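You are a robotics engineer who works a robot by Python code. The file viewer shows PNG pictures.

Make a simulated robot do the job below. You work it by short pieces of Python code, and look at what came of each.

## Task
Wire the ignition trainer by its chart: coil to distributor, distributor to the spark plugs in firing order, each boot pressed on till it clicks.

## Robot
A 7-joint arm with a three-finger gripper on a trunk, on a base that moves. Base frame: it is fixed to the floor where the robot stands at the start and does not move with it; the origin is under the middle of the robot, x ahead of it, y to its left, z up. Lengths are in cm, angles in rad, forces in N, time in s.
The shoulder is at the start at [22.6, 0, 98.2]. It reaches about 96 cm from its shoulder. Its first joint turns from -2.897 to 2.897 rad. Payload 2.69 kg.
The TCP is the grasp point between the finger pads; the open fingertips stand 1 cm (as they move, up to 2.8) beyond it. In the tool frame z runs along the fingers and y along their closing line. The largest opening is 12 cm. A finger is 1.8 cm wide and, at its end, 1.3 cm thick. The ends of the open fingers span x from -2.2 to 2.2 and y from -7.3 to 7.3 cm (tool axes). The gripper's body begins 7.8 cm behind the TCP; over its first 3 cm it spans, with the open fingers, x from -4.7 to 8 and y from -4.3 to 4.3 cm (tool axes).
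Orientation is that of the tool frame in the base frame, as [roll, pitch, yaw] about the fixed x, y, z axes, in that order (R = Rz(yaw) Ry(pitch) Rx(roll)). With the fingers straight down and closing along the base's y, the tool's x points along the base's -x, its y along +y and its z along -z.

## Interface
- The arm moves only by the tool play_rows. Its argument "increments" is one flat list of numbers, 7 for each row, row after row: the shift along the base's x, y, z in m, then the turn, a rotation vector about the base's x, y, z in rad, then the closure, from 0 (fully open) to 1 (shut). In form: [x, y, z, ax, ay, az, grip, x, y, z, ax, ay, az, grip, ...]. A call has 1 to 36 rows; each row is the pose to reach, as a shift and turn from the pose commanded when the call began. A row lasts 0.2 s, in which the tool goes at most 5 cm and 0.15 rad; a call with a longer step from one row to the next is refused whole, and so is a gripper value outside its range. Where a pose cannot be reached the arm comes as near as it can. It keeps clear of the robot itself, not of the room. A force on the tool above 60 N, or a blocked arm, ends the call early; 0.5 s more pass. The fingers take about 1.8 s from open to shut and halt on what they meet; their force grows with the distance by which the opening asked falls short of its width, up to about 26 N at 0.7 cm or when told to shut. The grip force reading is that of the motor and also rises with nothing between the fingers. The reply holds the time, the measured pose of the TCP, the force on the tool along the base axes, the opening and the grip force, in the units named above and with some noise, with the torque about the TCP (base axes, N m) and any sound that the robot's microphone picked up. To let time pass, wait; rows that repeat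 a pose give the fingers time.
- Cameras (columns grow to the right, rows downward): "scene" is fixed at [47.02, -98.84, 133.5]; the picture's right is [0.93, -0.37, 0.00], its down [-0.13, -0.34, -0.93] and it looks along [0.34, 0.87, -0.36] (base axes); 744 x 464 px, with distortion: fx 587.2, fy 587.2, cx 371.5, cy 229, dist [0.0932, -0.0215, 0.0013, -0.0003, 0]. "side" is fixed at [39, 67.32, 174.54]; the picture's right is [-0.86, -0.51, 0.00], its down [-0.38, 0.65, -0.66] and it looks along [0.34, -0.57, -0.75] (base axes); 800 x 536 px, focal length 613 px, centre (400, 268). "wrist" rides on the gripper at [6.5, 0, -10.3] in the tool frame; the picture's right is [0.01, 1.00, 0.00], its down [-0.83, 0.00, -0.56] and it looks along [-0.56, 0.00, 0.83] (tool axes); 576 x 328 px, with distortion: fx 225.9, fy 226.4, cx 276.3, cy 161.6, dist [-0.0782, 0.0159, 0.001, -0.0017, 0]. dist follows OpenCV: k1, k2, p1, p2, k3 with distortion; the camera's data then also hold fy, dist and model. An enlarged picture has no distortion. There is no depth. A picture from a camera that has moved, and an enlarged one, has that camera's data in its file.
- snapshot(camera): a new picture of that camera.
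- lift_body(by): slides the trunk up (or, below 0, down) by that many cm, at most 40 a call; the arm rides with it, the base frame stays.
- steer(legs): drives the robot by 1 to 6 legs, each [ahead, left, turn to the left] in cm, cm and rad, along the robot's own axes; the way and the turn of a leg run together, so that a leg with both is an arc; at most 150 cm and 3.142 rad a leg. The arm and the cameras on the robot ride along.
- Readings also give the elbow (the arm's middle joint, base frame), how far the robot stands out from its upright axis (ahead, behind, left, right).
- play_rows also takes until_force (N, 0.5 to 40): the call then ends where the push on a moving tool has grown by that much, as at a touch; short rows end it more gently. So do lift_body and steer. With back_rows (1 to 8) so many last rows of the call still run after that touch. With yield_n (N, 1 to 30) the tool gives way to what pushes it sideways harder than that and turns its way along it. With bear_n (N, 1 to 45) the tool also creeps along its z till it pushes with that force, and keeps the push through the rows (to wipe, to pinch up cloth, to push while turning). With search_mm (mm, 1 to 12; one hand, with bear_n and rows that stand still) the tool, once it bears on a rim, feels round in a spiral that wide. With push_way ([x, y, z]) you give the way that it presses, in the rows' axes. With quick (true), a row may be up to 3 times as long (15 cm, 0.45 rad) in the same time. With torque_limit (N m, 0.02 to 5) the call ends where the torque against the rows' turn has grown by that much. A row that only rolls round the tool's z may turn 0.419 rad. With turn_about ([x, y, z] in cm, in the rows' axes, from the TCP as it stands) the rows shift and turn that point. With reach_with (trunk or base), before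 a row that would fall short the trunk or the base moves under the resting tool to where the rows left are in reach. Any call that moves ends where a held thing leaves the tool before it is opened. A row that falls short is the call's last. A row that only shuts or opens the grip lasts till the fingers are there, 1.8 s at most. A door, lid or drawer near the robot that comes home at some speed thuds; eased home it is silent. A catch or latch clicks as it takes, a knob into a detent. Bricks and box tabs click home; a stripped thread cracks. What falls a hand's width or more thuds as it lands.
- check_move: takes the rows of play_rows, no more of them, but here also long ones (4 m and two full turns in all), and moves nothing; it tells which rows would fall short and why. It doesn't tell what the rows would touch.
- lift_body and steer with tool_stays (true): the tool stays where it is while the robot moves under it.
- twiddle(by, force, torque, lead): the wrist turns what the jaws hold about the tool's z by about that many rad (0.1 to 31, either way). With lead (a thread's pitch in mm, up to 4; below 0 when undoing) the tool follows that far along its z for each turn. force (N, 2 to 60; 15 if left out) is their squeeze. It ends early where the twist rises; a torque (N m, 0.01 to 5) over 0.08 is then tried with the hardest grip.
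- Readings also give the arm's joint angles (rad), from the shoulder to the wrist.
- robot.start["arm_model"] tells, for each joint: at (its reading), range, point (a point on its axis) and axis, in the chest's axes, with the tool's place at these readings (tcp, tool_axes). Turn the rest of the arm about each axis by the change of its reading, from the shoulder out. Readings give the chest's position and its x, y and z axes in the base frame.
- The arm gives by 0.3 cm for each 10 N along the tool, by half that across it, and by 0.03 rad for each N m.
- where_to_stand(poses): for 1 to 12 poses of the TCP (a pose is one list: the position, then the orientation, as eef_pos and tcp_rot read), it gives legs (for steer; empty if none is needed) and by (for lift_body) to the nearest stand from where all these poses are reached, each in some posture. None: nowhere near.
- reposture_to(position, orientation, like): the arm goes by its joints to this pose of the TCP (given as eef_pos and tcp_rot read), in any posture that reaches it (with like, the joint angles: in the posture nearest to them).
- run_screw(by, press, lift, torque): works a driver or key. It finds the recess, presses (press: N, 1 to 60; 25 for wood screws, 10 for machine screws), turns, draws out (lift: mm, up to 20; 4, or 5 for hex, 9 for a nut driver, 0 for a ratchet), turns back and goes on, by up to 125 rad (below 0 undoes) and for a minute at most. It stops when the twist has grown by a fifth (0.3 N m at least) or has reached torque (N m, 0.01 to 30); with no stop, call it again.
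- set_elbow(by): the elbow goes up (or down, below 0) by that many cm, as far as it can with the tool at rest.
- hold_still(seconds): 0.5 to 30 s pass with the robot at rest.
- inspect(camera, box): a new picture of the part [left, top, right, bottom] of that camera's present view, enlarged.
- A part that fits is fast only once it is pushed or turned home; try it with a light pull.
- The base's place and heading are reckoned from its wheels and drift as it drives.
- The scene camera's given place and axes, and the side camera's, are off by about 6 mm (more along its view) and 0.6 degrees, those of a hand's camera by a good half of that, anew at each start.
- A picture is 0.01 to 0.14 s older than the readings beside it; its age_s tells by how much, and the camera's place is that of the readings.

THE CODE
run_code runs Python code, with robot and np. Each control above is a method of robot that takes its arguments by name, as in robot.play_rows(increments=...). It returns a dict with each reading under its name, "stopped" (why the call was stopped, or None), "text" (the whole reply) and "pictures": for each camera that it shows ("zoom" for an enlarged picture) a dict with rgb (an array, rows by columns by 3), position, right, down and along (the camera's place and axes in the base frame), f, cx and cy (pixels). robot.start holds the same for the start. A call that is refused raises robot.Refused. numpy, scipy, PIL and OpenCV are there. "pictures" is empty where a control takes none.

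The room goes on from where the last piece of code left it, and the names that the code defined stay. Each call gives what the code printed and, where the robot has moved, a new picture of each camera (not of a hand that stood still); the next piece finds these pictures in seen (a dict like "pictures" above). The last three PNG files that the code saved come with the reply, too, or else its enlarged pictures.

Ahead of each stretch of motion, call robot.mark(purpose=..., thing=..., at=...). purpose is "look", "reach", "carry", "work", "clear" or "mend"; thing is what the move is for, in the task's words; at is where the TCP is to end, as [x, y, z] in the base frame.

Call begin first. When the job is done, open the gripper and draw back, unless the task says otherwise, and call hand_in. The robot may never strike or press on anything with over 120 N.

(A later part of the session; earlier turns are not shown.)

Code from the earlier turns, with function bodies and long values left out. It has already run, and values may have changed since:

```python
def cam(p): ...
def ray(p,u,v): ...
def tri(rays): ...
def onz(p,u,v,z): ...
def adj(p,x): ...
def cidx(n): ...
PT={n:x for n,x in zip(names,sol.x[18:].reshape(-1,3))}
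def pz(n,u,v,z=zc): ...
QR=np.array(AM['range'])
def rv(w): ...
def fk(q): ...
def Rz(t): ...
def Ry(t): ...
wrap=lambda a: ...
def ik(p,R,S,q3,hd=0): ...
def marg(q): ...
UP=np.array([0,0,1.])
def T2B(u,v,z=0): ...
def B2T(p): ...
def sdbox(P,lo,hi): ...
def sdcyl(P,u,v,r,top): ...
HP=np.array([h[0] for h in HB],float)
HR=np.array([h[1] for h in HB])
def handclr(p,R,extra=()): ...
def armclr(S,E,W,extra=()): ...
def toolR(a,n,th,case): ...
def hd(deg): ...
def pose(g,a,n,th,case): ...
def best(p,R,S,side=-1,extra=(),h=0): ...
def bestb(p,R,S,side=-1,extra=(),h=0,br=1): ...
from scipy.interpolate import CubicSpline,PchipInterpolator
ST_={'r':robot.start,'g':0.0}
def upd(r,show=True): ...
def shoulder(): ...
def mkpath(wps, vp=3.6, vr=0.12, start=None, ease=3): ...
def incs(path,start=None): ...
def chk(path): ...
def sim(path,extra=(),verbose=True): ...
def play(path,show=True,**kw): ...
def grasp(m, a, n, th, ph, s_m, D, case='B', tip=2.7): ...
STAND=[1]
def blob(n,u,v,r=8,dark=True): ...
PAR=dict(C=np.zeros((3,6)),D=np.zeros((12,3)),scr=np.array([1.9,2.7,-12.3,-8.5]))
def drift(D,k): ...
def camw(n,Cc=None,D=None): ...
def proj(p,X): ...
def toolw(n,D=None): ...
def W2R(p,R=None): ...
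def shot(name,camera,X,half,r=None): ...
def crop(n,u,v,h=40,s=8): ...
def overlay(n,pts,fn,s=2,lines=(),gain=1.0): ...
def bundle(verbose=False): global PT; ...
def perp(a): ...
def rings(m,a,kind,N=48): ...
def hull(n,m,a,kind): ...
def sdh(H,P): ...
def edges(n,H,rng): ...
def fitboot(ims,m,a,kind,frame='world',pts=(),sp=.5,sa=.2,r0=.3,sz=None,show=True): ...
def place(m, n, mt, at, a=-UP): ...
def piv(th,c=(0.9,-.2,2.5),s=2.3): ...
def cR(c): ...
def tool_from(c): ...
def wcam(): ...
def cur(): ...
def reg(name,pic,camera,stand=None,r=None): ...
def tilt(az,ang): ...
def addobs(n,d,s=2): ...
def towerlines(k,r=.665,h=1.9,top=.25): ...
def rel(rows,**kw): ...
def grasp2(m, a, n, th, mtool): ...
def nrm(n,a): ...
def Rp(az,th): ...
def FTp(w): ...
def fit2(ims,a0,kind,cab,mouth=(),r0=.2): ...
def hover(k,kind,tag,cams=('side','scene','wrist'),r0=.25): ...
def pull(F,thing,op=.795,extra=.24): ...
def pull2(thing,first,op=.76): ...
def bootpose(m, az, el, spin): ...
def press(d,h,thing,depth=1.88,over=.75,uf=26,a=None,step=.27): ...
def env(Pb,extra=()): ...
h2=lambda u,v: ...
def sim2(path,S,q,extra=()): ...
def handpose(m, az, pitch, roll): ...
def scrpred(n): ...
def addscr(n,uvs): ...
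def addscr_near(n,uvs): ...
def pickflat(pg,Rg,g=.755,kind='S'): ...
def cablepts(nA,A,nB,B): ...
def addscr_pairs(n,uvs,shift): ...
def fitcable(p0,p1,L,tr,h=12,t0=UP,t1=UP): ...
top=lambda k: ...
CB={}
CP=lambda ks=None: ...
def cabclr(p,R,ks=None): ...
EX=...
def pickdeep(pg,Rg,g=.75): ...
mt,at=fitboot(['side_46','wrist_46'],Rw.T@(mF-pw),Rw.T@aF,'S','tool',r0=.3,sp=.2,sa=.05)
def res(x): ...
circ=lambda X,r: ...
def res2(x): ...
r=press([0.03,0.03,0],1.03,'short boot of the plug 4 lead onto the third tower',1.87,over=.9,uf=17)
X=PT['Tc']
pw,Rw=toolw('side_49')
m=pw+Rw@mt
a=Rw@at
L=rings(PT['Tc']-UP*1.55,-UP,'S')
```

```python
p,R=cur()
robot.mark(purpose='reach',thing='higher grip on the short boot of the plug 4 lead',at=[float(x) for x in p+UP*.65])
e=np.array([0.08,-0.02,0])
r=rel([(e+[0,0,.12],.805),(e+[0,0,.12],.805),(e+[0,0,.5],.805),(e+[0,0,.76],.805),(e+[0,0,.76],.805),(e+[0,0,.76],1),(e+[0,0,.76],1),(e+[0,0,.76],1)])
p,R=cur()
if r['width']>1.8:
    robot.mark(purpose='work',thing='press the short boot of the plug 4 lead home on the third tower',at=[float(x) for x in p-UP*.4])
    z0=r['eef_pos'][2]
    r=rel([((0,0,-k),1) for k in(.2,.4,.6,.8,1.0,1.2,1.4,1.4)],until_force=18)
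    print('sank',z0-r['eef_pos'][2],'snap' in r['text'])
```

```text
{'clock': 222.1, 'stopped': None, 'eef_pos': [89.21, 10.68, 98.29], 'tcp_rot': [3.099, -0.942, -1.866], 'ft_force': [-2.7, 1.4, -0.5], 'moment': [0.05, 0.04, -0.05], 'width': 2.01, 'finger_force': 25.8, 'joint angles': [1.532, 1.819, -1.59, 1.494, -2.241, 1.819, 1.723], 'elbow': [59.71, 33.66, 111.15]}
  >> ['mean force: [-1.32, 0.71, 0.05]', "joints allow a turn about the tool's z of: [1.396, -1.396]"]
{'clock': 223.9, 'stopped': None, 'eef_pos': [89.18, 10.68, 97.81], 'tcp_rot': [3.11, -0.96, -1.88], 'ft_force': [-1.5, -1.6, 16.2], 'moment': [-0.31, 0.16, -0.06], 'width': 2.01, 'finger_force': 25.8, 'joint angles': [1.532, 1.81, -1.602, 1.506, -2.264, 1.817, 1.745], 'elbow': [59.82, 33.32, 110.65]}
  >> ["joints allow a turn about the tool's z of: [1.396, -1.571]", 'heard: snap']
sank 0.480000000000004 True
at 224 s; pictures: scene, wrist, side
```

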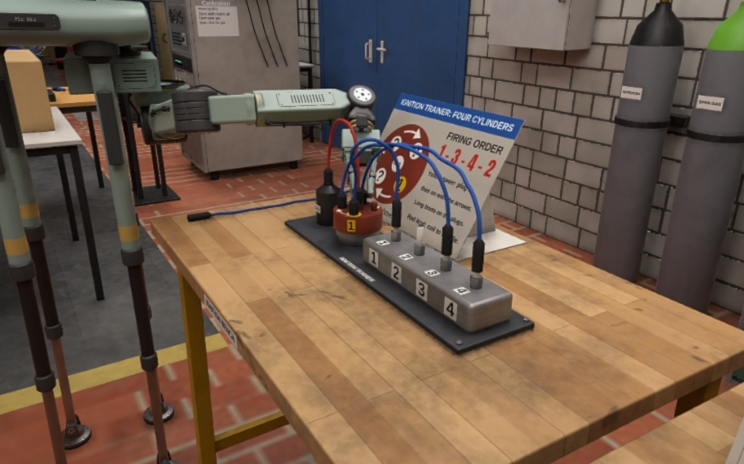

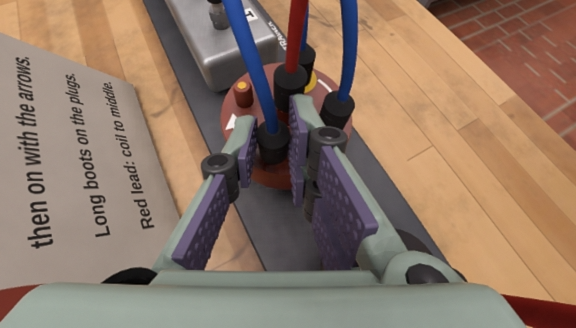

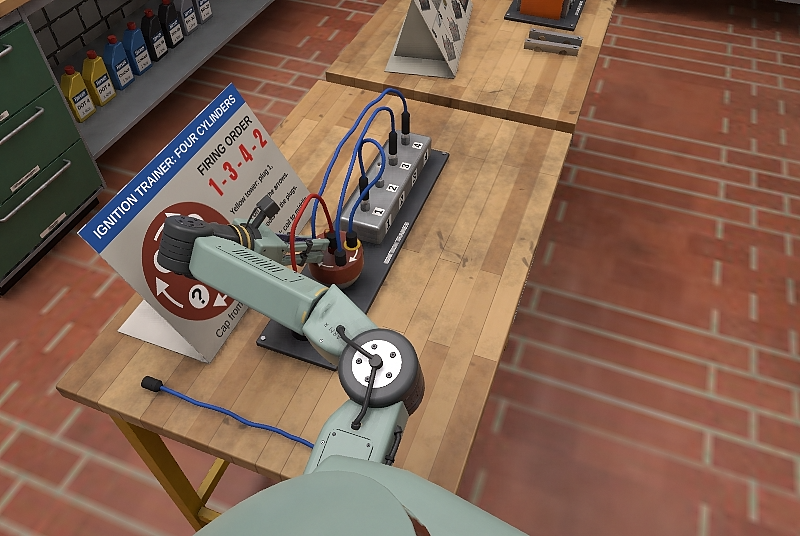

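```python
print(pull2('short boot of the plug 4 lead',1.15,op=.78))
```

```text
{'clock': 224.8, 'stopped': None, 'eef_pos': [89.17, 10.63, 97.85], 'tcp_rot': [3.101, -0.941, -1.867], 'ft_force': [-1.7, -2.1, 0.2], 'moment': [0.01, -0.01, -0.01], 'width': 2.01, 'finger_force': 26.3, 'joint angles': [1.536, 1.813, -1.593, 1.503, -2.244, 1.815, 1.731], 'elbow': [59.72, 33.29, 111.13]}
  >> ['mean force: [-0.91, -2.22, -0.19]', "joints allow a turn about the tool's z of: [1.396, -1.396]"]
{'clock': 225.6, 'stopped': None, 'eef_pos': [89.18, 10.69, 98.01], 'tcp_rot': [3.096, -0.936, -1.864], 'ft_force': [-2.5, -0.1, -5.3], 'moment': [0.16, -0.01, -0.07], 'width': 2.01, 'finger_force': 25.9, 'joint angles': [1.536, 1.817, -1.59, 1.497, -2.238, 1.817, 1.724], 'elbow': [59.61, 33.4, 111.25]}
  >> ['mean force: [-1.93, -0.09, -4.87]', "joints allow a turn about the tool's z of: [1.396, -1.396]"]
{'clock': 226.6, 'stopped': None, 'eef_pos': [89.38, 10.65, 98.18], 'tcp_rot': [3.097, -0.936, -1.865], 'ft_force': [-0.1, -0.2, 0.1], 'moment': [0.0, -0.02, -0.03], 'width': 2.66, 'finger_force': 0.1, 'joint angles': [1.529, 1.817, -1.59, 1.491, -2.238, 1.819, 1.723], 'elbow': [60.08, 33.36, 111.19]}
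  >> ['mean force: [-0.11, 0.14, 0.07]', "joints allow a turn about the tool's z of: [1.396, -1.396]"]
True
at 227 s; pictures: scene, wrist, side
```

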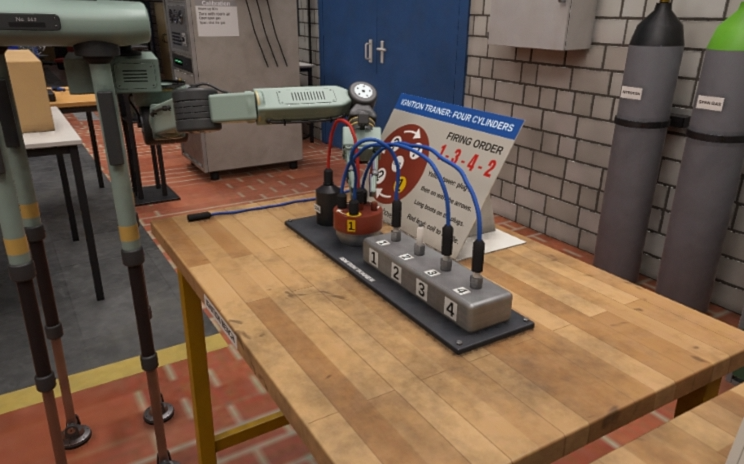

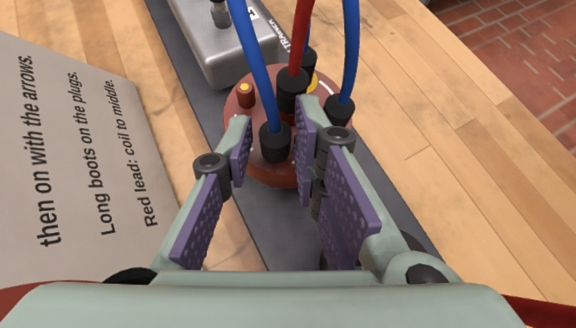

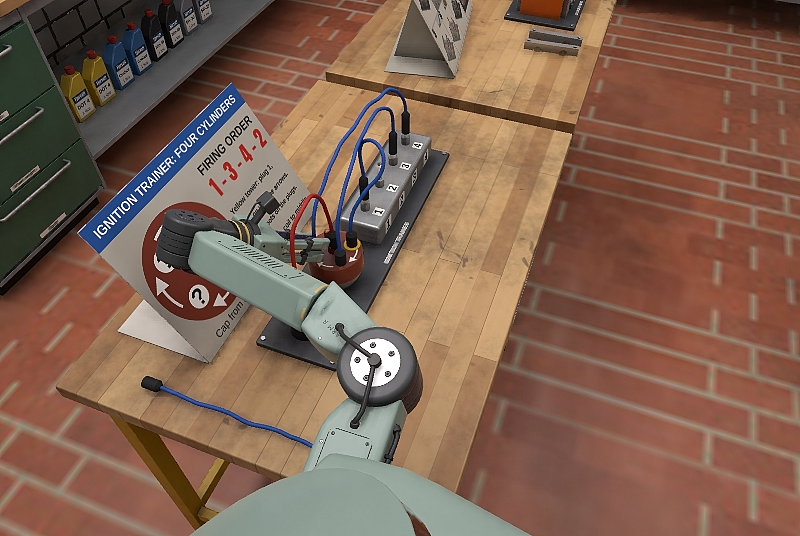

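```python
shot('scene_50','scene',T2B(0,-15,102),110);shot('side_50','side',T2B(0,-15,102),150)
reg('wrist_50',robot.snapshot(camera='wrist')['pictures']['wrist'],'wrist')
L=[CP([k]) for k in('red','1','3')]
overlay('scene_50',[],'a.png',lines=L);overlay('side_50',[],'b.png',lines=L)
```

```text
at 227 s; pictures: a.png, b.png
```

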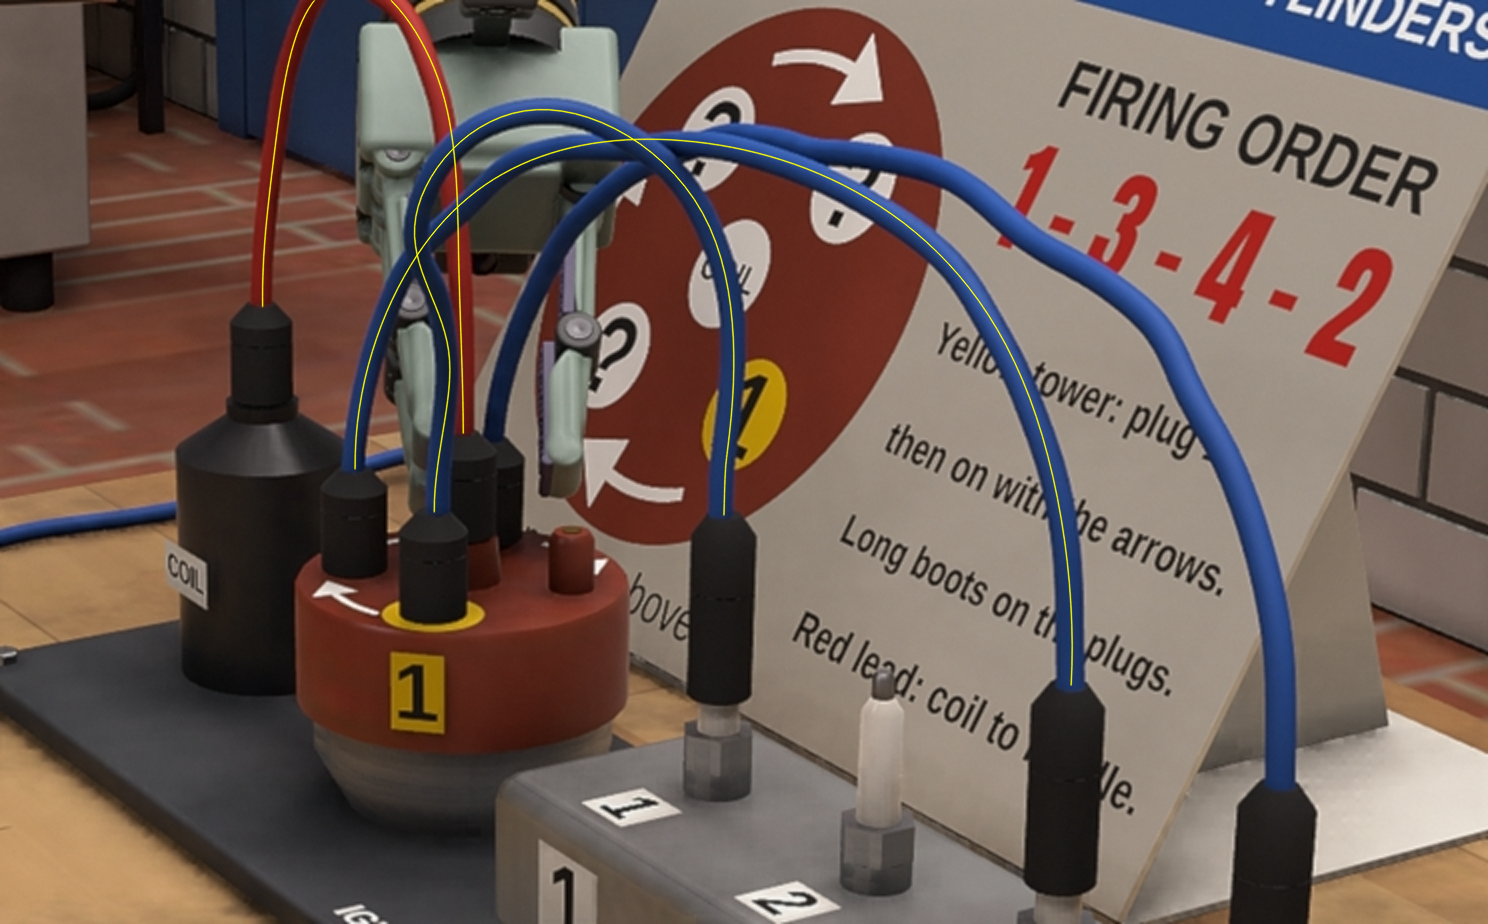

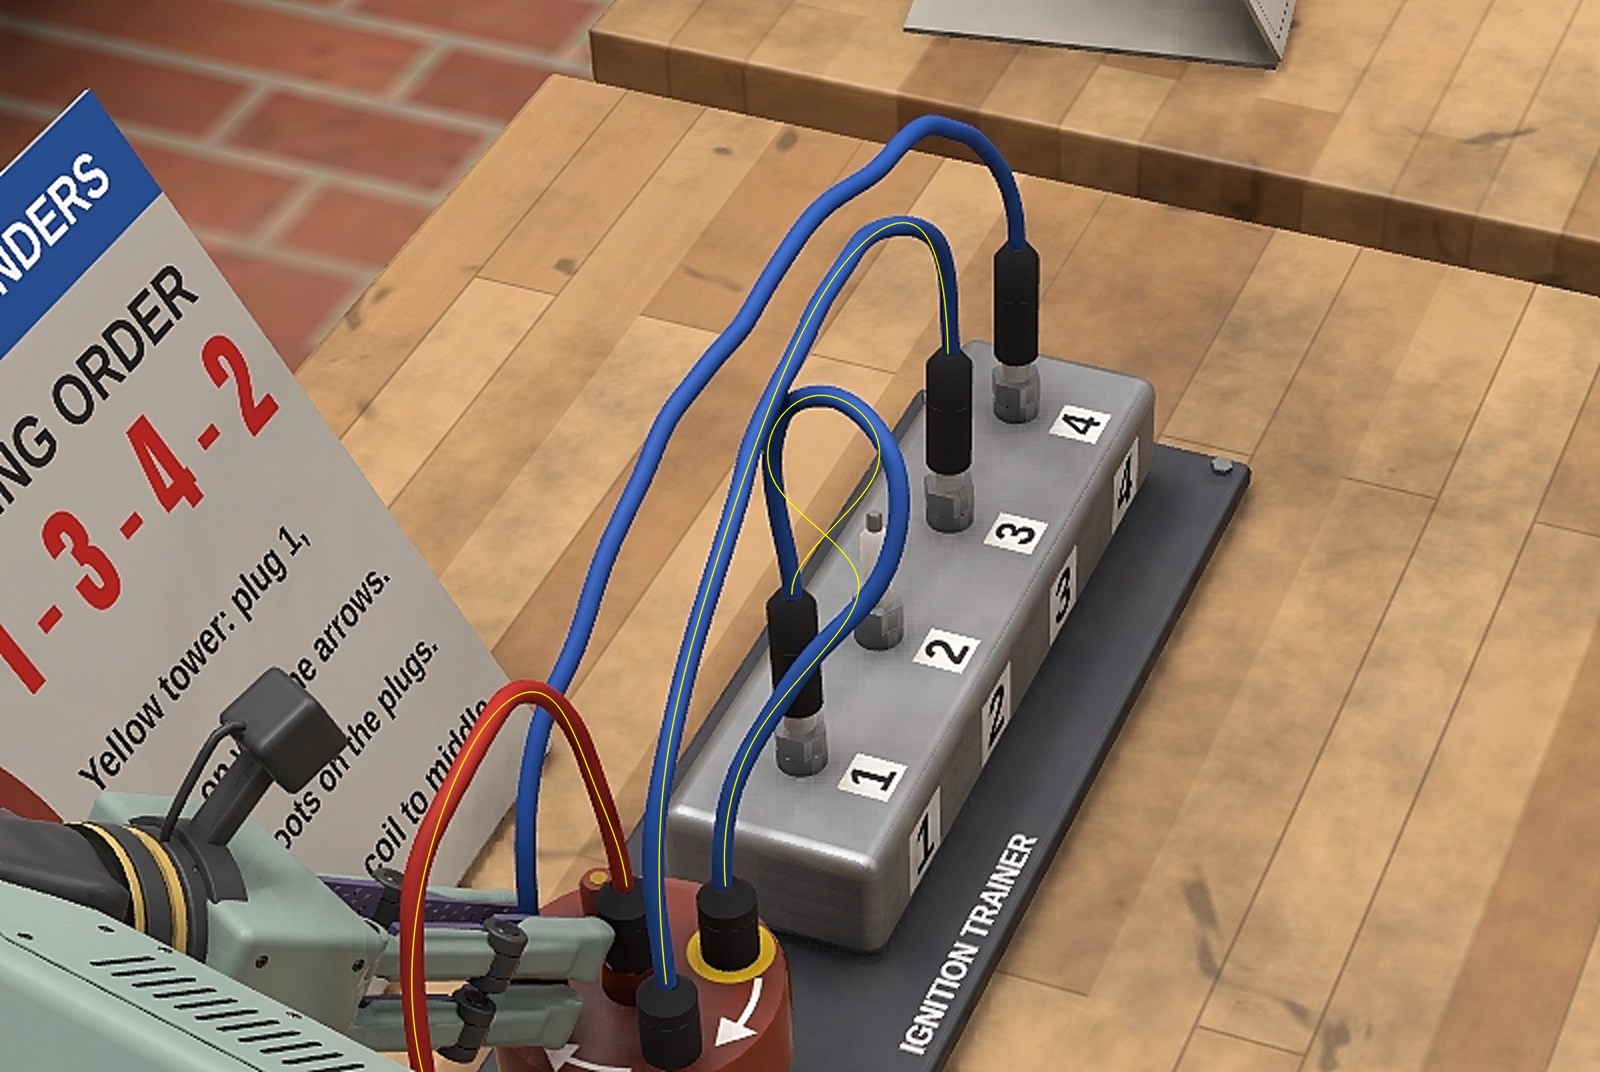

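```python
h2=lambda L:[((u+.5)/2-.5,(v+.5)/2-.5) for u,v in L]
tr4={'scene_50':h2([(497,410),(508,350),(530,290),(570,225),(620,180),(700,140),(750,133),(830,150),(900,160),(960,182),(1030,236),(1100,277),(1155,323),(1190,395),(1235,480),(1268,600),(1280,720)]),
'side_50':h2([(527,880),(527,800),(540,725),(575,645),(610,545),(665,420),(700,372),(738,327),(775,260),(820,207),(872,172),(905,137),(935,124),(975,142),(1005,180),(1017,230)])}
CB['4']=fitcable(PT['Tc']+UP*1.4,PT['P4']+UP*2.1,50,tr4)
tr1={'scene_50':h2([(440,480),(447,380),(430,290),(414,230),(430,170),(480,122),(545,108),(620,130),(690,195),(730,290),(733,400),(724,490)]),
'side_50':h2([(722,860),(735,780),(775,705),(830,645),(880,580),(898,510),(885,440),(825,396),(780,415),(770,470),(783,540),(792,585)])}
c1=fitcable(PT['T1']+UP*1.4,PT['P1']+UP*2.1,27.5,tr1)
for k,c in(('4',CB['4']),('1',c1)):print(k,B2T(c)[::5].round(1).tolist(),np.linalg.norm(np.diff(c,axis=0),axis=1).sum())
L=[CB['4'],c1]
overlay('scene_50',[],'a.png',lines=L);overlay('side_50',[],'b.png',lines=L)
```

```text
4 [[2.4, 2.4, 97.4], [2.5, 2.0, 100.0], [2.7, 0.8, 102.4], [2.8, -1.0, 104.6], [2.7, -3.3, 106.4], [2.5, -5.8, 107.9], [2.3, -8.5, 109.0], [2.2, -11.2, 109.8], [2.1, -14.0, 110.2], [2.0, -16.8, 110.5], [1.8, -19.7, 110.7], [1.4, -22.5, 110.7], [1.2, -25.3, 110.4], [1.0, -28.0, 109.8], [0.9, -30.6, 108.8], [0.7, -32.9, 107.2], [0.3, -34.8, 105.0], [0.0, -36.1, 102.4]] 50.5406923975859
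1 [[-2.4, -2.4, 97.4], [-2.3, -2.6, 99.1], [-2.5, -3.3, 101.0], [-3.2, -4.5, 103.0], [-4.6, -6.2, 105.1], [-6.0, -7.8, 107.1], [-6.5, -8.8, 108.7], [-5.6, -8.7, 109.8], [-3.9, -8.2, 110.3], [-2.2, -8.4, 110.4], [-1.2, -9.9, 110.2], [-0.9, -12.0, 109.6], [-1.1, -14.3, 108.6], [-1.6, -16.1, 107.4], [-1.9, -17.1, 106.0], [-1.8, -17.0, 104.5], [-1.1, -15.8, 103.0], [-0.3, -14.4, 101.4]] 36.95667282100007
at 227 s; pictures: a.png, b.png
```

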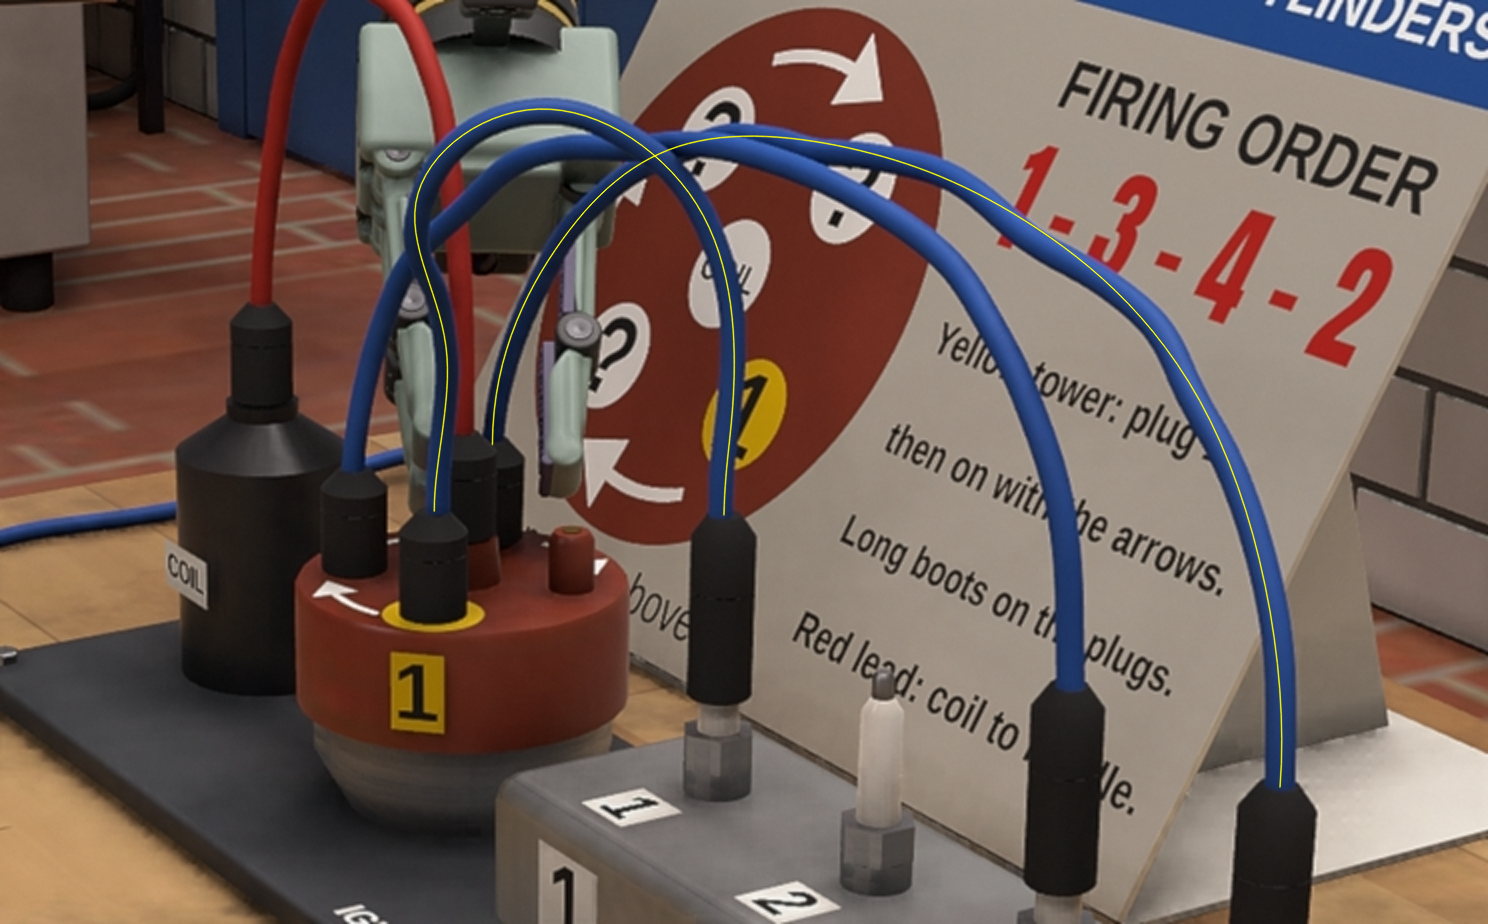

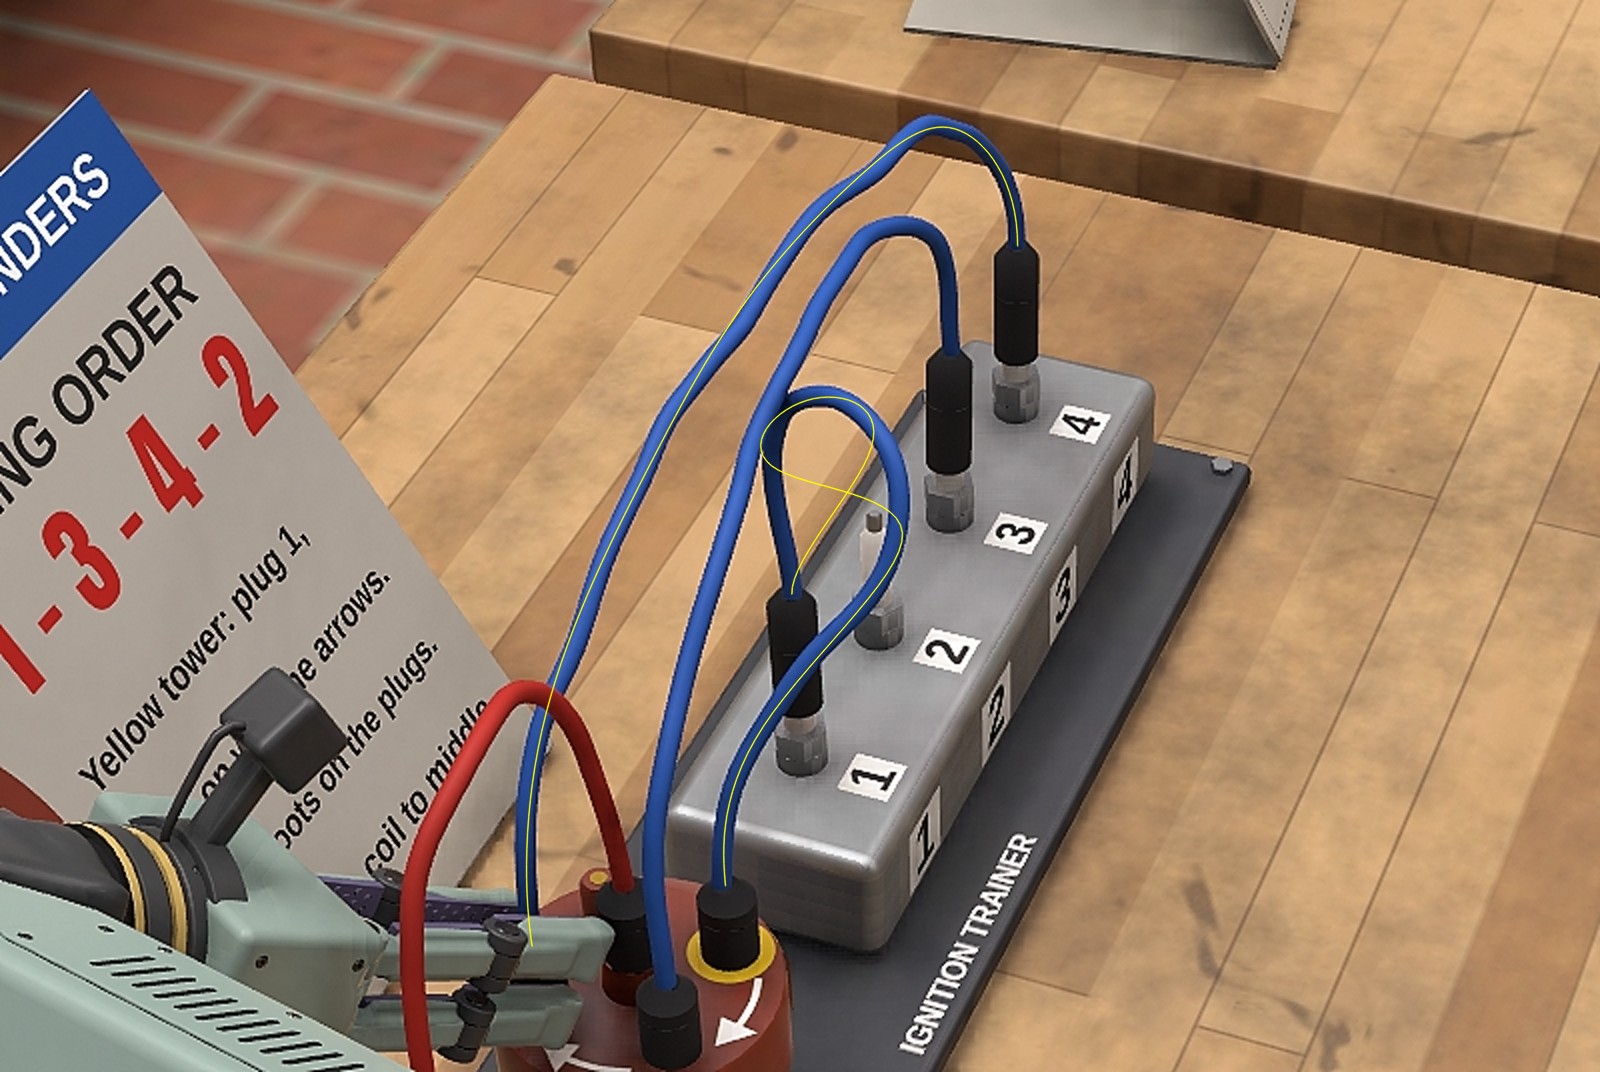

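```python
print(cablepts('side_50',tr1['side_50'],'scene_50',tr1['scene_50']))
print(QR, shoulder(), ST_['r']['robot x, y, heading'],ST_['r']['stands out'])
print(np.c_[HP,HR].round(1).tolist())
```

```text
[[ -2.3  -2.6  98.3   0. ]
 [ -2.5  -3.4 101.3   0. ]
 [ -3.6  -4.7 103.9   0. ]
 [ -4.8  -6.5 105.4   0. ]
 [ -6.1  -7.9 107.3   0. ]
 [ -6.3  -9.  109.3   0. ]
 [ -5.3 -10.4 110.8   0. ]
 [ -2.6 -12.  110.7   0. ]
 [ -0.5 -12.8 108.8   0. ]
 [  0.3 -13.6 105.8   0. ]
 [  0.2 -13.9 102.6   0. ]
 [ -4.1  -5.4 108.4   0. ]]
[[-2.86234  2.86234]
 [-1.15192  2.16421]
 [-2.56563  2.56563]
 [ 0.03491  2.56563]
 [-2.86234  2.86234]
 [-2.00713  2.00713]
 [-3.00197  3.00197]] (array([ 55.24 ,  68.205, 102.44 ]), np.float64(-0.0004999999583333395)) [32.47, 68.51, 0.002] [68.0, 30.6, 30.6, 61.0]
[[-3.7, -3.3, -8.8, 1.0], [-3.7, -3.3, -12.0, 1.0], [-3.7, 0.0, -8.8, 1.0], [-3.7, 0.0, -12.0, 1.0], [-3.7, 3.3, -8.8, 1.0], [-3.7, 3.3, -12.0, 1.0], [0.0, -3.3, -8.8, 1.0], [0.0, -3.3, -12.0, 1.0], [0.0, 0.0, -8.8, 1.0], [0.0, 0.0, -12.0, 1.0], [0.0, 3.3, -8.8, 1.0], [0.0, 3.3, -12.0, 1.0], [3.0, -3.3, -8.8, 1.0], [3.0, -3.3, -12.0, 1.0], [3.0, 0.0, -8.8, 1.0], [3.0, 0.0, -12.0, 1.0], [3.0, 3.3, -8.8, 1.0], [3.0, 3.3, -12.0, 1.0], [7.3, -1.0, -11.2, 2.0], [7.3, 1.0, -11.2, 2.0], [0.0, 0.0, -14.0, 4.2], [0.0, 0.0, -17.0, 4.2], [0.0, 0.0, -20.0, 4.2], [0.0, 0.0, -23.5, 6.3], [-1.3, 3.3, -6.5, 1.1], [-1.3, 3.3, -4.0, 1.1], [1.3, 3.3, -6.5, 1.1], [1.3, 3.3, -4.0, 1.1], [0.0, -3.3, -6.5, 1.1], [0.0, -3.3, -4.0, 1.1]]
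at 227 s; pictures: none, as the robot has not moved
```

```python
c1=np.array([[-2.4,-2.4,97.4],[-2.5,-3.4,101.3],[-3.6,-4.7,103.9],[-4.8,-6.5,105.4],[-6.1,-7.9,107.3],[-6.3,-9,109.3],[-5.3,-10.4,110.8],[-2.6,-12,110.7],[-.5,-12.8,108.8],[.3,-13.6,105.8],[.2,-13.9,102.6],[0,-13.95,100.2]])
c1=np.array([T2B(*x) for x in c1]);CB['1']=PchipInterpolator(np.arange(len(c1)),c1)(np.linspace(0,len(c1)-1,70))
EX=EX+[('tc',2.4,2.4,1,97.4)]
def mk(th,mo):
    t=np.radians(th);return np.array(mo,float),np.array([-np.cos(t),0,np.sin(t)])
SH=lambda bx,by:np.array([bx+22.77,by-.3,102.44])
import itertools
for th in(25,35,45):
  mt,at=mk(th,(-1.5,0,3.05))
  for az in(100,110,120,130,140,150):
    R_=None;pw_,Rw_=place(PT['Td']-UP*1.5,hd(az),mt,at);Rd,td=drift(PAR['D'],5);pw_=Rd@pw_+td;Rw_=Rd@Rw_
    best=[]
    for bx,by in itertools.product((5,12,19,25),(-40,-30,-20,-8,5,15)):
        b=bestb(pw_,Rw_,SH(bx,by),-1,EX)
        if b is not None:best.append((round(b[0],2),bx,by))
    best.sort(reverse=True)
    print(th,az,'hand',handclr(pw_,Rw_,EX),'cab',[cabclr(pw_,Rw_,[k]) for k in('1','3','4','red')],best[:4])
```

```text
25 100 hand (np.float64(-0.6), 'b1') cab [-0.1, -0.1, -0.8, 2.4] [(np.float64(0.24), 12, 5), (np.float64(0.23), 25, 15), (np.float64(0.23), 19, 15), (np.float64(0.22), 25, 5)]
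25 110 hand (np.float64(1.1), 'b1') cab [1.5, 3.2, 0.4, 2.4] [(np.float64(0.28), 25, 5), (np.float64(0.27), 25, -30), (np.float64(0.27), 12, -8), (np.float64(0.26), 25, -40)]
25 120 hand (np.float64(2.6), 'b1') cab [2.6, 4.7, 1.7, 2.4] [(np.float64(0.28), 25, -8), (np.float64(0.28), 25, -20), (np.float64(0.28), 25, -30), (np.float64(0.28), 25, -40)]
25 130 hand (np.float64(0.4), 'chart') cab [2.8, 5.5, 2.4, 2.4] [(np.float64(0.11), 25, -8), (np.float64(0.11), 25, -20), (np.float64(0.11), 25, -30), (np.float64(0.11), 25, -40)]
25 140 hand (np.float64(-2.9), 'chart') cab [3.1, 5.3, 2.2, 2.4] [(np.float64(-0.11), 25, -8), (np.float64(-0.11), 25, -20), (np.float64(-0.11), 25, -30), (np.float64(-0.11), 25, -40)]
25 150 hand (np.float64(-5.0), 'chart') cab [3.4, 5.0, 2.0, 2.1] [(np.float64(-0.25), 25, -20), (np.float64(-0.25), 25, -30)]
35 100 hand (np.float64(-0.9), 'b1') cab [-0.3, -0.5, -2.0, 2.4] [(np.float64(0.4), 25, 5), (np.float64(0.4), 19, 5), (np.float64(0.4), 5, -20), (np.float64(0.38), 25, -8)]
35 110 hand (np.float64(1.1), 'b1') cab [1.1, 2.4, -0.7, 2.4] [(np.float64(0.37), 19, -30), (np.float64(0.36), 25, 5), (np.float64(0.36), 12, -30), (np.float64(0.35), 25, -40)]
35 120 hand (np.float64(3.0), 'b1') cab [2.3, 3.5, 0.4, 2.4] [(np.float64(0.37), 19, -20), (np.float64(0.35), 19, -8), (np.float64(0.35), 19, -40), (np.float64(0.34), 25, -30)]
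35 130 hand (np.float64(3.0), 'chart') cab [2.6, 4.6, 1.4, 2.2] [(np.float64(0.29), 25, -8), (np.float64(0.29), 25, -20), (np.float64(0.29), 25, -30), (np.float64(0.29), 25, -40)]
35 140 hand (np.float64(0.7), 'chart') cab [2.8, 4.8, 1.8, 1.9] [(np.float64(0.13), 25, -8), (np.float64(0.13), 25, -20), (np.float64(0.13), 25, -30), (np.float64(0.13), 25, -40)]
35 150 hand (np.float64(-1.2), 'chart') cab [3.1, 4.5, 1.7, 1.6] [(np.float64(0.01), 25, -8), (np.float64(0.01), 25, -20), (np.float64(0.01), 25, -30)]
45 100 hand (np.float64(0.2), 'b1') cab [-0.4, 0.2, -1.9, 2.3] [(np.float64(0.5), 19, -8), (np.float64(0.49), 25, -8), (np.float64(0.49), 12, -20), (np.float64(0.49), 12, -40)]
45 110 hand (np.float64(1.3), 'b1') cab [1.1, 1.8, -0.0, 2.4] [(np.float64(0.43), 25, -8), (np.float64(0.43), 19, -40), (np.float64(0.43), 12, -20), (np.float64(0.43), 12, -30)]
45 120 hand (np.float64(2.9), 'b1') cab [2.1, 2.8, 0.3, 2.3] [(np.float64(0.43), 19, -40), (np.float64(0.42), 19, -30), (np.float64(0.41), 19, -20), (np.float64(0.39), 25, -30)]
45 130 hand (np.float64(4.6), 'b1') cab [2.3, 3.4, 0.7, 2.0] [(np.float64(0.4), 25, -30), (np.float64(0.39), 25, -20), (np.float64(0.37), 25, -40), (np.float64(0.35), 19, -30)]
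45 140 hand (np.float64(4.4), 'chart') cab [2.5, 4.0, 1.2, 1.6] [(np.float64(0.33), 25, -30), (np.float64(0.31), 25, -40), (np.float64(0.29), 25, -20), (np.float64(0.26), 25, -8)]
45 150 hand (np.float64(2.9), 'chart') cab [2.8, 4.0, 1.5, 1.3] [(np.float64(0.22), 25, -20), (np.float64(0.22), 25, -30), (np.float64(0.17), 25, -8), (np.float64(0.09), 19, -20)]
at 227 s; pictures: none, as the robot has not moved
```

```python
Rd5,td5=drift(PAR['D'],5)
R2W=lambda p,R:(drift(PAR['D'],STAND[0])[0]@p+drift(PAR['D'],STAND[0])[1],drift(PAR['D'],STAND[0])[0]@R)
mL=PT['L1Lm'].copy();mL[2]=86.9;aL=PT['L1Lm']-PT['L1Lc'];aL[2]=0;aL/=np.linalg.norm(aL);print(B2T(mL),aL)
pg,Rg=grasp(mL,aL,-UP,17,7,4.6,.92,tip=2.77);mtL,atL=Rg.T@(mL-pg),Rg.T@aL;print(mtL,atL,pg,Rg.round(2))
mtS,atS=mk(35,(-1.88,0,3.16))
poses={'pick':(pg,Rg)}
for az in(15,30):
    poses['P2_%d'%az]=R2W(*place(PT['P2']-UP*1.5,hd(az),mtL,atL))
mt,at=mtS,atS
for sp in(0,40):poses['S%d'%sp]=R2W(*bootpose(T2B(-17.7,-3.8,87),-45,35,sp))
poses['Td']=R2W(*place(PT['Td']-UP*1.5,hd(122),mtS,atS))
poses['over']=R2W(*place(T2B(5,-3,112),hd(100),mtS,atS))
print(list(poses))
for bx,by in itertools.product((4,9,14,19),(-25,-15,-5,5,15)):
    o_=[]
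    for k,(p_,R_) in poses.items():
        b=bestb(p_,R_,SH(bx,by),-1,EX);o_.append(round(float(b[0]),2) if b is not None else None)
    print(bx,by,o_)
```

```text
[-26.22570686  32.12013008  86.9       ] [-0.98476078 -0.17391434  0.        ]
[-2.46798385e+00 -1.56998112e-15  3.23510947e+00] [-9.56304756e-01  5.82048862e-17  2.92371705e-01] [59.72413607 36.35308164 89.25450004] [[ 0.95  0.17 -0.27]
 [ 0.13 -0.98 -0.17]
 [-0.29  0.12 -0.95]]
['pick', 'P2_15', 'P2_30', 'S0', 'S40', 'Td', 'over']
4 -25 [None, 0.36, 0.59, 0.35, 0.5, None, None]
4 -15 [0.27, 0.5, 0.66, 0.31, 0.43, None, None]
4 -5 [0.27, 0.6, 0.73, 0.27, 0.45, None, None]
4 5 [0.25, 0.76, 0.75, 0.27, 0.54, None, None]
4 15 [0.26, 0.81, 0.76, 0.3, 0.61, None, None]
9 -25 [None, 0.31, 0.42, 0.3, 0.34, None, None]
9 -15 [0.3, 0.33, 0.49, 0.29, 0.27, None, None]
9 -5 [0.3, 0.44, 0.64, 0.32, 0.29, None, None]
9 5 [0.29, 0.63, 0.72, 0.32, 0.39, None, None]
9 15 [0.3, 0.77, 0.76, 0.29, 0.56, None, None]
14 -25 [None, 0.15, 0.26, 0.28, 0.2, 0.32, 0.33]
14 -15 [0.29, 0.18, 0.34, 0.36, 0.12, 0.28, 0.29]
14 -5 [0.28, 0.3, 0.49, 0.33, 0.14, 0.17, 0.2]
14 5 [0.35, 0.49, 0.71, 0.32, 0.25, 0.01, 0.02]
14 15 [0.22, 0.73, 0.72, 0.37, 0.43, None, None]
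19 -25 [0.29, 0.0, 0.11, 0.34, 0.06, 0.36, 0.42]
19 -15 [0.34, 0.03, 0.19, 0.28, None, 0.37, 0.37]
19 -5 [0.34, 0.16, 0.35, 0.18, None, 0.27, 0.3]
19 5 [0.31, 0.37, 0.59, 0.17, 0.12, 0.16, 0.16]
19 15 [0.28, 0.64, 0.72, 0.26, 0.32, None, None]
at 227 s; pictures: none, as the robot has not moved
```

```python
for k,(p_,R_) in poses.items():
    b=bestb(p_,R_,SH(17.5,-7),-1,EX);print(k,round(b[0],2),b[1].round(2),b[3].round(0))
p,R=cur();pw,Rw=R2W(p,R);g0=.78
def handR(az,pitch): return toolR(-UP,hd(az),pitch,'B')
ph=pg-Rg[:,2]*14+np.array([-2,0,0])
Wr=[(pw-Rw[:,2]*4.5+UP*.5,Rw,g0),(T2B(6.5,9.5,107),handR(-117,45),g0),(T2B(2,15,115),handR(-105,62),g0),(T2B(-11,24,113),handR(-75,85),.76),(T2B(-22,31,104),handR(-45,100),.755)]
wps=[(*W2R(a_,b_),g) for a_,b_,g in Wr]
path=mkpath(wps);Q=sim(path,EX);print(Q[::3].round(2))
mt,at=np.array([0,0,0.]),np.array([0,0,1e-3])
print([cabclr(*R2W(p_,R_),['red']) for p_,R_,g in path]);print([handclr(*R2W(p_,R_),EX)[0] for p_,R_,g in path])
def simdrive(p,R,q,pts,n=8,show=True):
    out=[]
    for A,B in zip(pts[:-1],pts[1:]):
        for f in np.linspace(0,1,n+1)[1:]:
            S=SH(*(np.array(A)*(1-f)+np.array(B)*f));b=None
            for q3 in q[2]+np.linspace(-.2,.2,9):
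                for qq,E in ik(p,R,S,q3,0):
                    mm=np.minimum(qq-QR[:,0],QR[:,1]-qq);c=np.sum((qq-q)**2)+.3*np.sum(np.maximum(0,.45-mm)**2)+(10 if mm.min()<0 else 0)
                    if b is None or c<b[0]:b=(c,qq,E)
            q=b[1];out.append(np.r_[q,marg(q),b[2],armclr(S,b[2],p-23.5*R[:,2],EX)[0]])
    out=np.array(out)
    if show:print(out[::2].round(2))
    return out
o_=simdrive(*wps[-1][:2],Q[-1],[(32.5,68.5),(10,60),(10,22),(16.5,-9)])
```

```text
pick 0.3 [-0.25  1.74 -1.5   1.62 -1.09  1.71  1.76] [ 74.   5. 109.]
P2_15 0.17 [ 1.47  0.89 -1.05  2.39 -2.01  1.12  0.17] [ 46. -36.  81.]
P2_30 0.36 [ 1.59  1.15 -1.2   2.21 -1.48  0.85 -0.22] [ 43. -41.  89.]
S0 0.24 [ 1.01  1.91 -1.35  2.33 -1.17  1.49  1.96] [ 61. -34. 115.]
S40 0.02 [ 1.21  1.04 -1.05  2.54 -1.52  1.73  1.41] [ 54. -36.  86.]
Td 0.29 [ 0.59  1.88 -1.8   1.13 -0.26  1.72 -1.76] [ 71. -24. 113.]
over 0.29 [ 0.65  1.83 -1.2   1.06 -0.55  1.72 -1.12] [ 70. -25. 113.]
20 rows; margin (0.0, 11) hand (np.float64(2.1), 'coil', 0) arm (np.float64(8.2), 'chart', 1) max dq 0.15 q end [ 2.49  2.   -1.14  1.98 -0.95  1.92  0.28]
[[ 1.53  1.82 -1.59  1.5  -2.23  1.83  1.73]
 [ 1.49  1.93 -1.49  1.48 -2.07  1.91  1.72]
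 [ 1.6   2.03 -1.24  1.43 -1.75  1.96  1.51]
 [ 1.82  1.98 -1.04  1.54 -1.48  2.    1.29]
 [ 2.07  1.97 -0.99  1.66 -1.18  2.    1.  ]
 [ 2.3   1.99 -1.04  1.8  -0.99  1.98  0.62]
 [ 2.44  1.92 -1.09  1.97 -0.99  2.    0.35]]
[2.0, 2.3, 2.2, 2.6, 3.1, 1.5, 2.4, 4.1, 5.1, 6.4, 8.4, 10.8, 13.4, 16.1, 17.2, 17.4, 17.8, 18.3, 18.8, 19.0]
[np.float64(2.2), np.float64(2.2), np.float64(3.7), np.float64(6.9), np.float64(10.3), np.float64(13.3), np.float64(16.1), np.float64(17.8), np.float64(18.4), np.float64(18.5), np.float64(18.7), np.float64(19.3), np.float64(20.2), np.float64(21.3), np.float64(22.2), np.float64(22.8), np.float64(21.8), np.float64(21.2), np.float64(21.0), np.float64(20.6)]
[[ 2.4300e+00  2.0100e+00 -1.1400e+00  1.9900e+00 -9.3000e-01  1.9100e+00
   3.6000e-01  1.0000e-01  3.0400e+01  4.3810e+01  1.1910e+02  2.4200e+01]
 [ 2.2700e+00  2.0100e+00 -1.1400e+00  1.9900e+00 -9.0000e-01  1.9000e+00
   5.2000e-01  1.1000e-01  2.8810e+01  3.8400e+01  1.1903e+02  2.3300e+01]
 [ 2.0700e+00  1.9800e+00 -1.1400e+00  1.9600e+00 -9.1000e-01  1.9100e+00
   6.9000e-01  9.0000e-02  2.8350e+01  3.2840e+01  1.1794e+02  2.2800e+01]
 [ 1.9400e+00  2.1000e+00 -1.2400e+00  1.9000e+00 -8.5000e-01  1.8100e+00
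   7.3000e-01  7.0000e-02  2.7570e+01  3.1060e+01  1.2146e+02  2.3600e+01]
 [ 1.8200e+00  2.0700e+00 -1.1900e+00  1.9600e+00 -8.2000e-01  1.8000e+00
   9.3000e-01  9.0000e-02  2.8370e+01  2.4110e+01  1.2081e+02  2.1600e+01]
 [ 1.7100e+00  2.0700e+00 -1.0900e+00  2.1000e+00 -7.3000e-01  1.7400e+00
   1.2100e+00  9.0000e-02  3.1680e+01  1.4540e+01  1.2120e+02  1.7900e+01]
 [ 1.5200e+00  2.1200e+00 -1.0400e+00  2.1800e+00 -6.5000e-01  1.6500e+00
   1.4700e+00  4.0000e-02  3.7280e+01  6.3500e+00  1.2273e+02  1.7600e+01]
 [ 1.2100e+00  2.1200e+00 -1.0400e+00  2.1800e+00 -6.6000e-01  1.5900e+00
   1.7700e+00  4.0000e-02  4.5960e+01 -3.6000e-01  1.2282e+02  1.8700e+01]
 [ 8.3000e-01  2.0000e+00 -1.0400e+00  2.1400e+00 -7.7000e-01  1.6400e+00
   2.1300e+00  1.6000e-01  5.7400e+01 -3.6800e+00  1.1913e+02  1.9200e+01]
 [ 6.3000e-01  2.1300e+00 -1.1400e+00  2.0700e+00 -7.4000e-01  1.5300e+00
   2.2200e+00  3.0000e-02  6.1190e+01 -4.7500e+00  1.2278e+02  1.8900e+01]
 [ 3.6000e-01  2.1600e+00 -1.2400e+00  1.9500e+00 -7.8000e-01  1.5000e+00
   2.3400e+00  1.0000e-02  6.5530e+01 -4.8000e+00  1.2327e+02  1.8700e+01]
 [ 8.0000e-02  2.1400e+00 -1.3400e+00  1.7900e+00 -8.5000e-01  1.5100e+00
   2.4300e+00  2.0000e-02  6.8520e+01 -4.4000e+00  1.2253e+02  1.8400e+01]]
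at 227 s; pictures: none, as the robot has not moved
```

```python
np.set_printoptions(suppress=True,linewidth=170)
Wr=[(pw-Rw[:,2]*4.5+UP*.5,Rw,g0),(T2B(6.3,10,106.5),handR(-113,38),g0),(T2B(3,16.5,111),handR(-102,46),g0),(T2B(-8,24,107),handR(-82,65),.77),(T2B(-17,29.5,100),handR(-45,85),.755),(T2B(-21.5,32,95.5),handR(-8,95),.755)]
wps=[(*W2R(a_,b_),g) for a_,b_,g in Wr]
path=mkpath(wps,vp=4,vr=.13);Q=sim(path,EX);print(Q[::3].round(2));print(chk(path))
print([cabclr(*R2W(p_,R_),['red']) for p_,R_,g in path]);print([float(handclr(*R2W(p_,R_),EX)[0]) for p_,R_,g in path])
o_=simdrive(*wps[-1][:2],Q[-1],[(32.5,68.5),(10,60),(10,22),(16.5,-9)])
```

```text
23 rows; margin (0.07, 19) hand (np.float64(2.1), 'coil', 0) arm (np.float64(8.2), 'chart', 1) max dq 0.16 q end [ 2.49  1.71 -1.14  2.23 -1.21  1.9  -0.21]
[[ 1.52  1.83 -1.59  1.5  -2.23  1.83  1.73]
 [ 1.52  1.95 -1.49  1.57 -2.1   1.89  1.72]
 [ 1.79  2.01 -1.19  1.83 -1.79  1.87  1.57]
 [ 2.13  1.87 -0.99  2.05 -1.49  1.8   1.29]
 [ 2.26  1.71 -0.94  2.1  -1.31  1.87  0.92]
 [ 2.41  1.74 -1.04  2.13 -1.18  1.83  0.49]
 [ 2.46  1.7  -1.09  2.18 -1.18  1.88  0.1 ]
 [ 2.49  1.72 -1.14  2.22 -1.2   1.89 -0.19]]
["would fall short: row 12, 13, 14, 15, 16, 17, 18, 19, 20, 21, 22, 23 (row 12: the arm would meet the robot's body; short by 2.1 cm and 0.105 rad; another posture of the arm reaches the last pose; with reach_with the robot looks for a place from which the rows are in reach)"]
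[2.0, 2.4, 2.1, 2.7, 2.0, 1.6, 3.4, 5.3, 7.6, 10.3, 12.6, 14.7, 15.6, 15.9, 16.2, 16.6, 17.0, 17.4, 18.0, 18.7, 19.3, 19.6, 19.7]
[2.2, 2.3, 4.0, 7.2, 10.1, 12.7, 14.2, 14.8, 14.8, 15.4, 16.4, 17.4, 18.5, 19.0, 18.0, 17.0, 16.1, 15.2, 14.3, 13.5, 12.8, 12.4, 12.3]
[[  2.41   1.72  -1.14   2.24  -1.19   1.89  -0.12   0.11  28.16  41.2  109.18  20.7 ]
 [  2.28   1.83  -1.19   2.23  -1.13   1.79   0.01   0.22  26.78  36.76 112.83  21.6 ]
 [  2.08   1.79  -1.19   2.2   -1.15   1.82   0.18   0.18  27.15  30.84 111.59  21.1 ]
 [  1.9    1.84  -1.24   2.13  -1.14   1.78   0.28   0.23  27.45  27.17 113.11  22.5 ]
 [  1.78   1.88  -1.24   2.18  -1.09   1.73   0.46   0.28  29.08  21.1  114.64  21.6 ]
 [  1.63   1.94  -1.19   2.31  -0.99   1.65   0.74   0.22  34.05  12.21 116.64  17.9 ]
 [  1.43   2.08  -1.19   2.36  -0.88   1.5    0.97   0.08  40.4    5.95 121.15  17.6 ]
 [  1.05   1.99  -1.19   2.33  -0.93   1.56   1.33   0.17  51.7    0.04 118.32  18.7 ]
 [  0.74   1.99  -1.24   2.26  -0.95   1.54   1.56   0.17  59.78  -1.48 118.23  19.2 ]
 [  0.49   2.09  -1.34   2.16  -0.93   1.45   1.67   0.07  63.94  -1.47 121.13  18.9 ]
 [  0.23   2.12  -1.44   2.02  -0.94   1.43   1.76   0.05  67.35  -1.13 121.55  18.7 ]
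 [ -0.03   2.11  -1.54   1.83  -0.96   1.44   1.82   0.06  69.19  -0.87 120.97  18.3 ]]
at 227 s; pictures: scene, wrist, side
```

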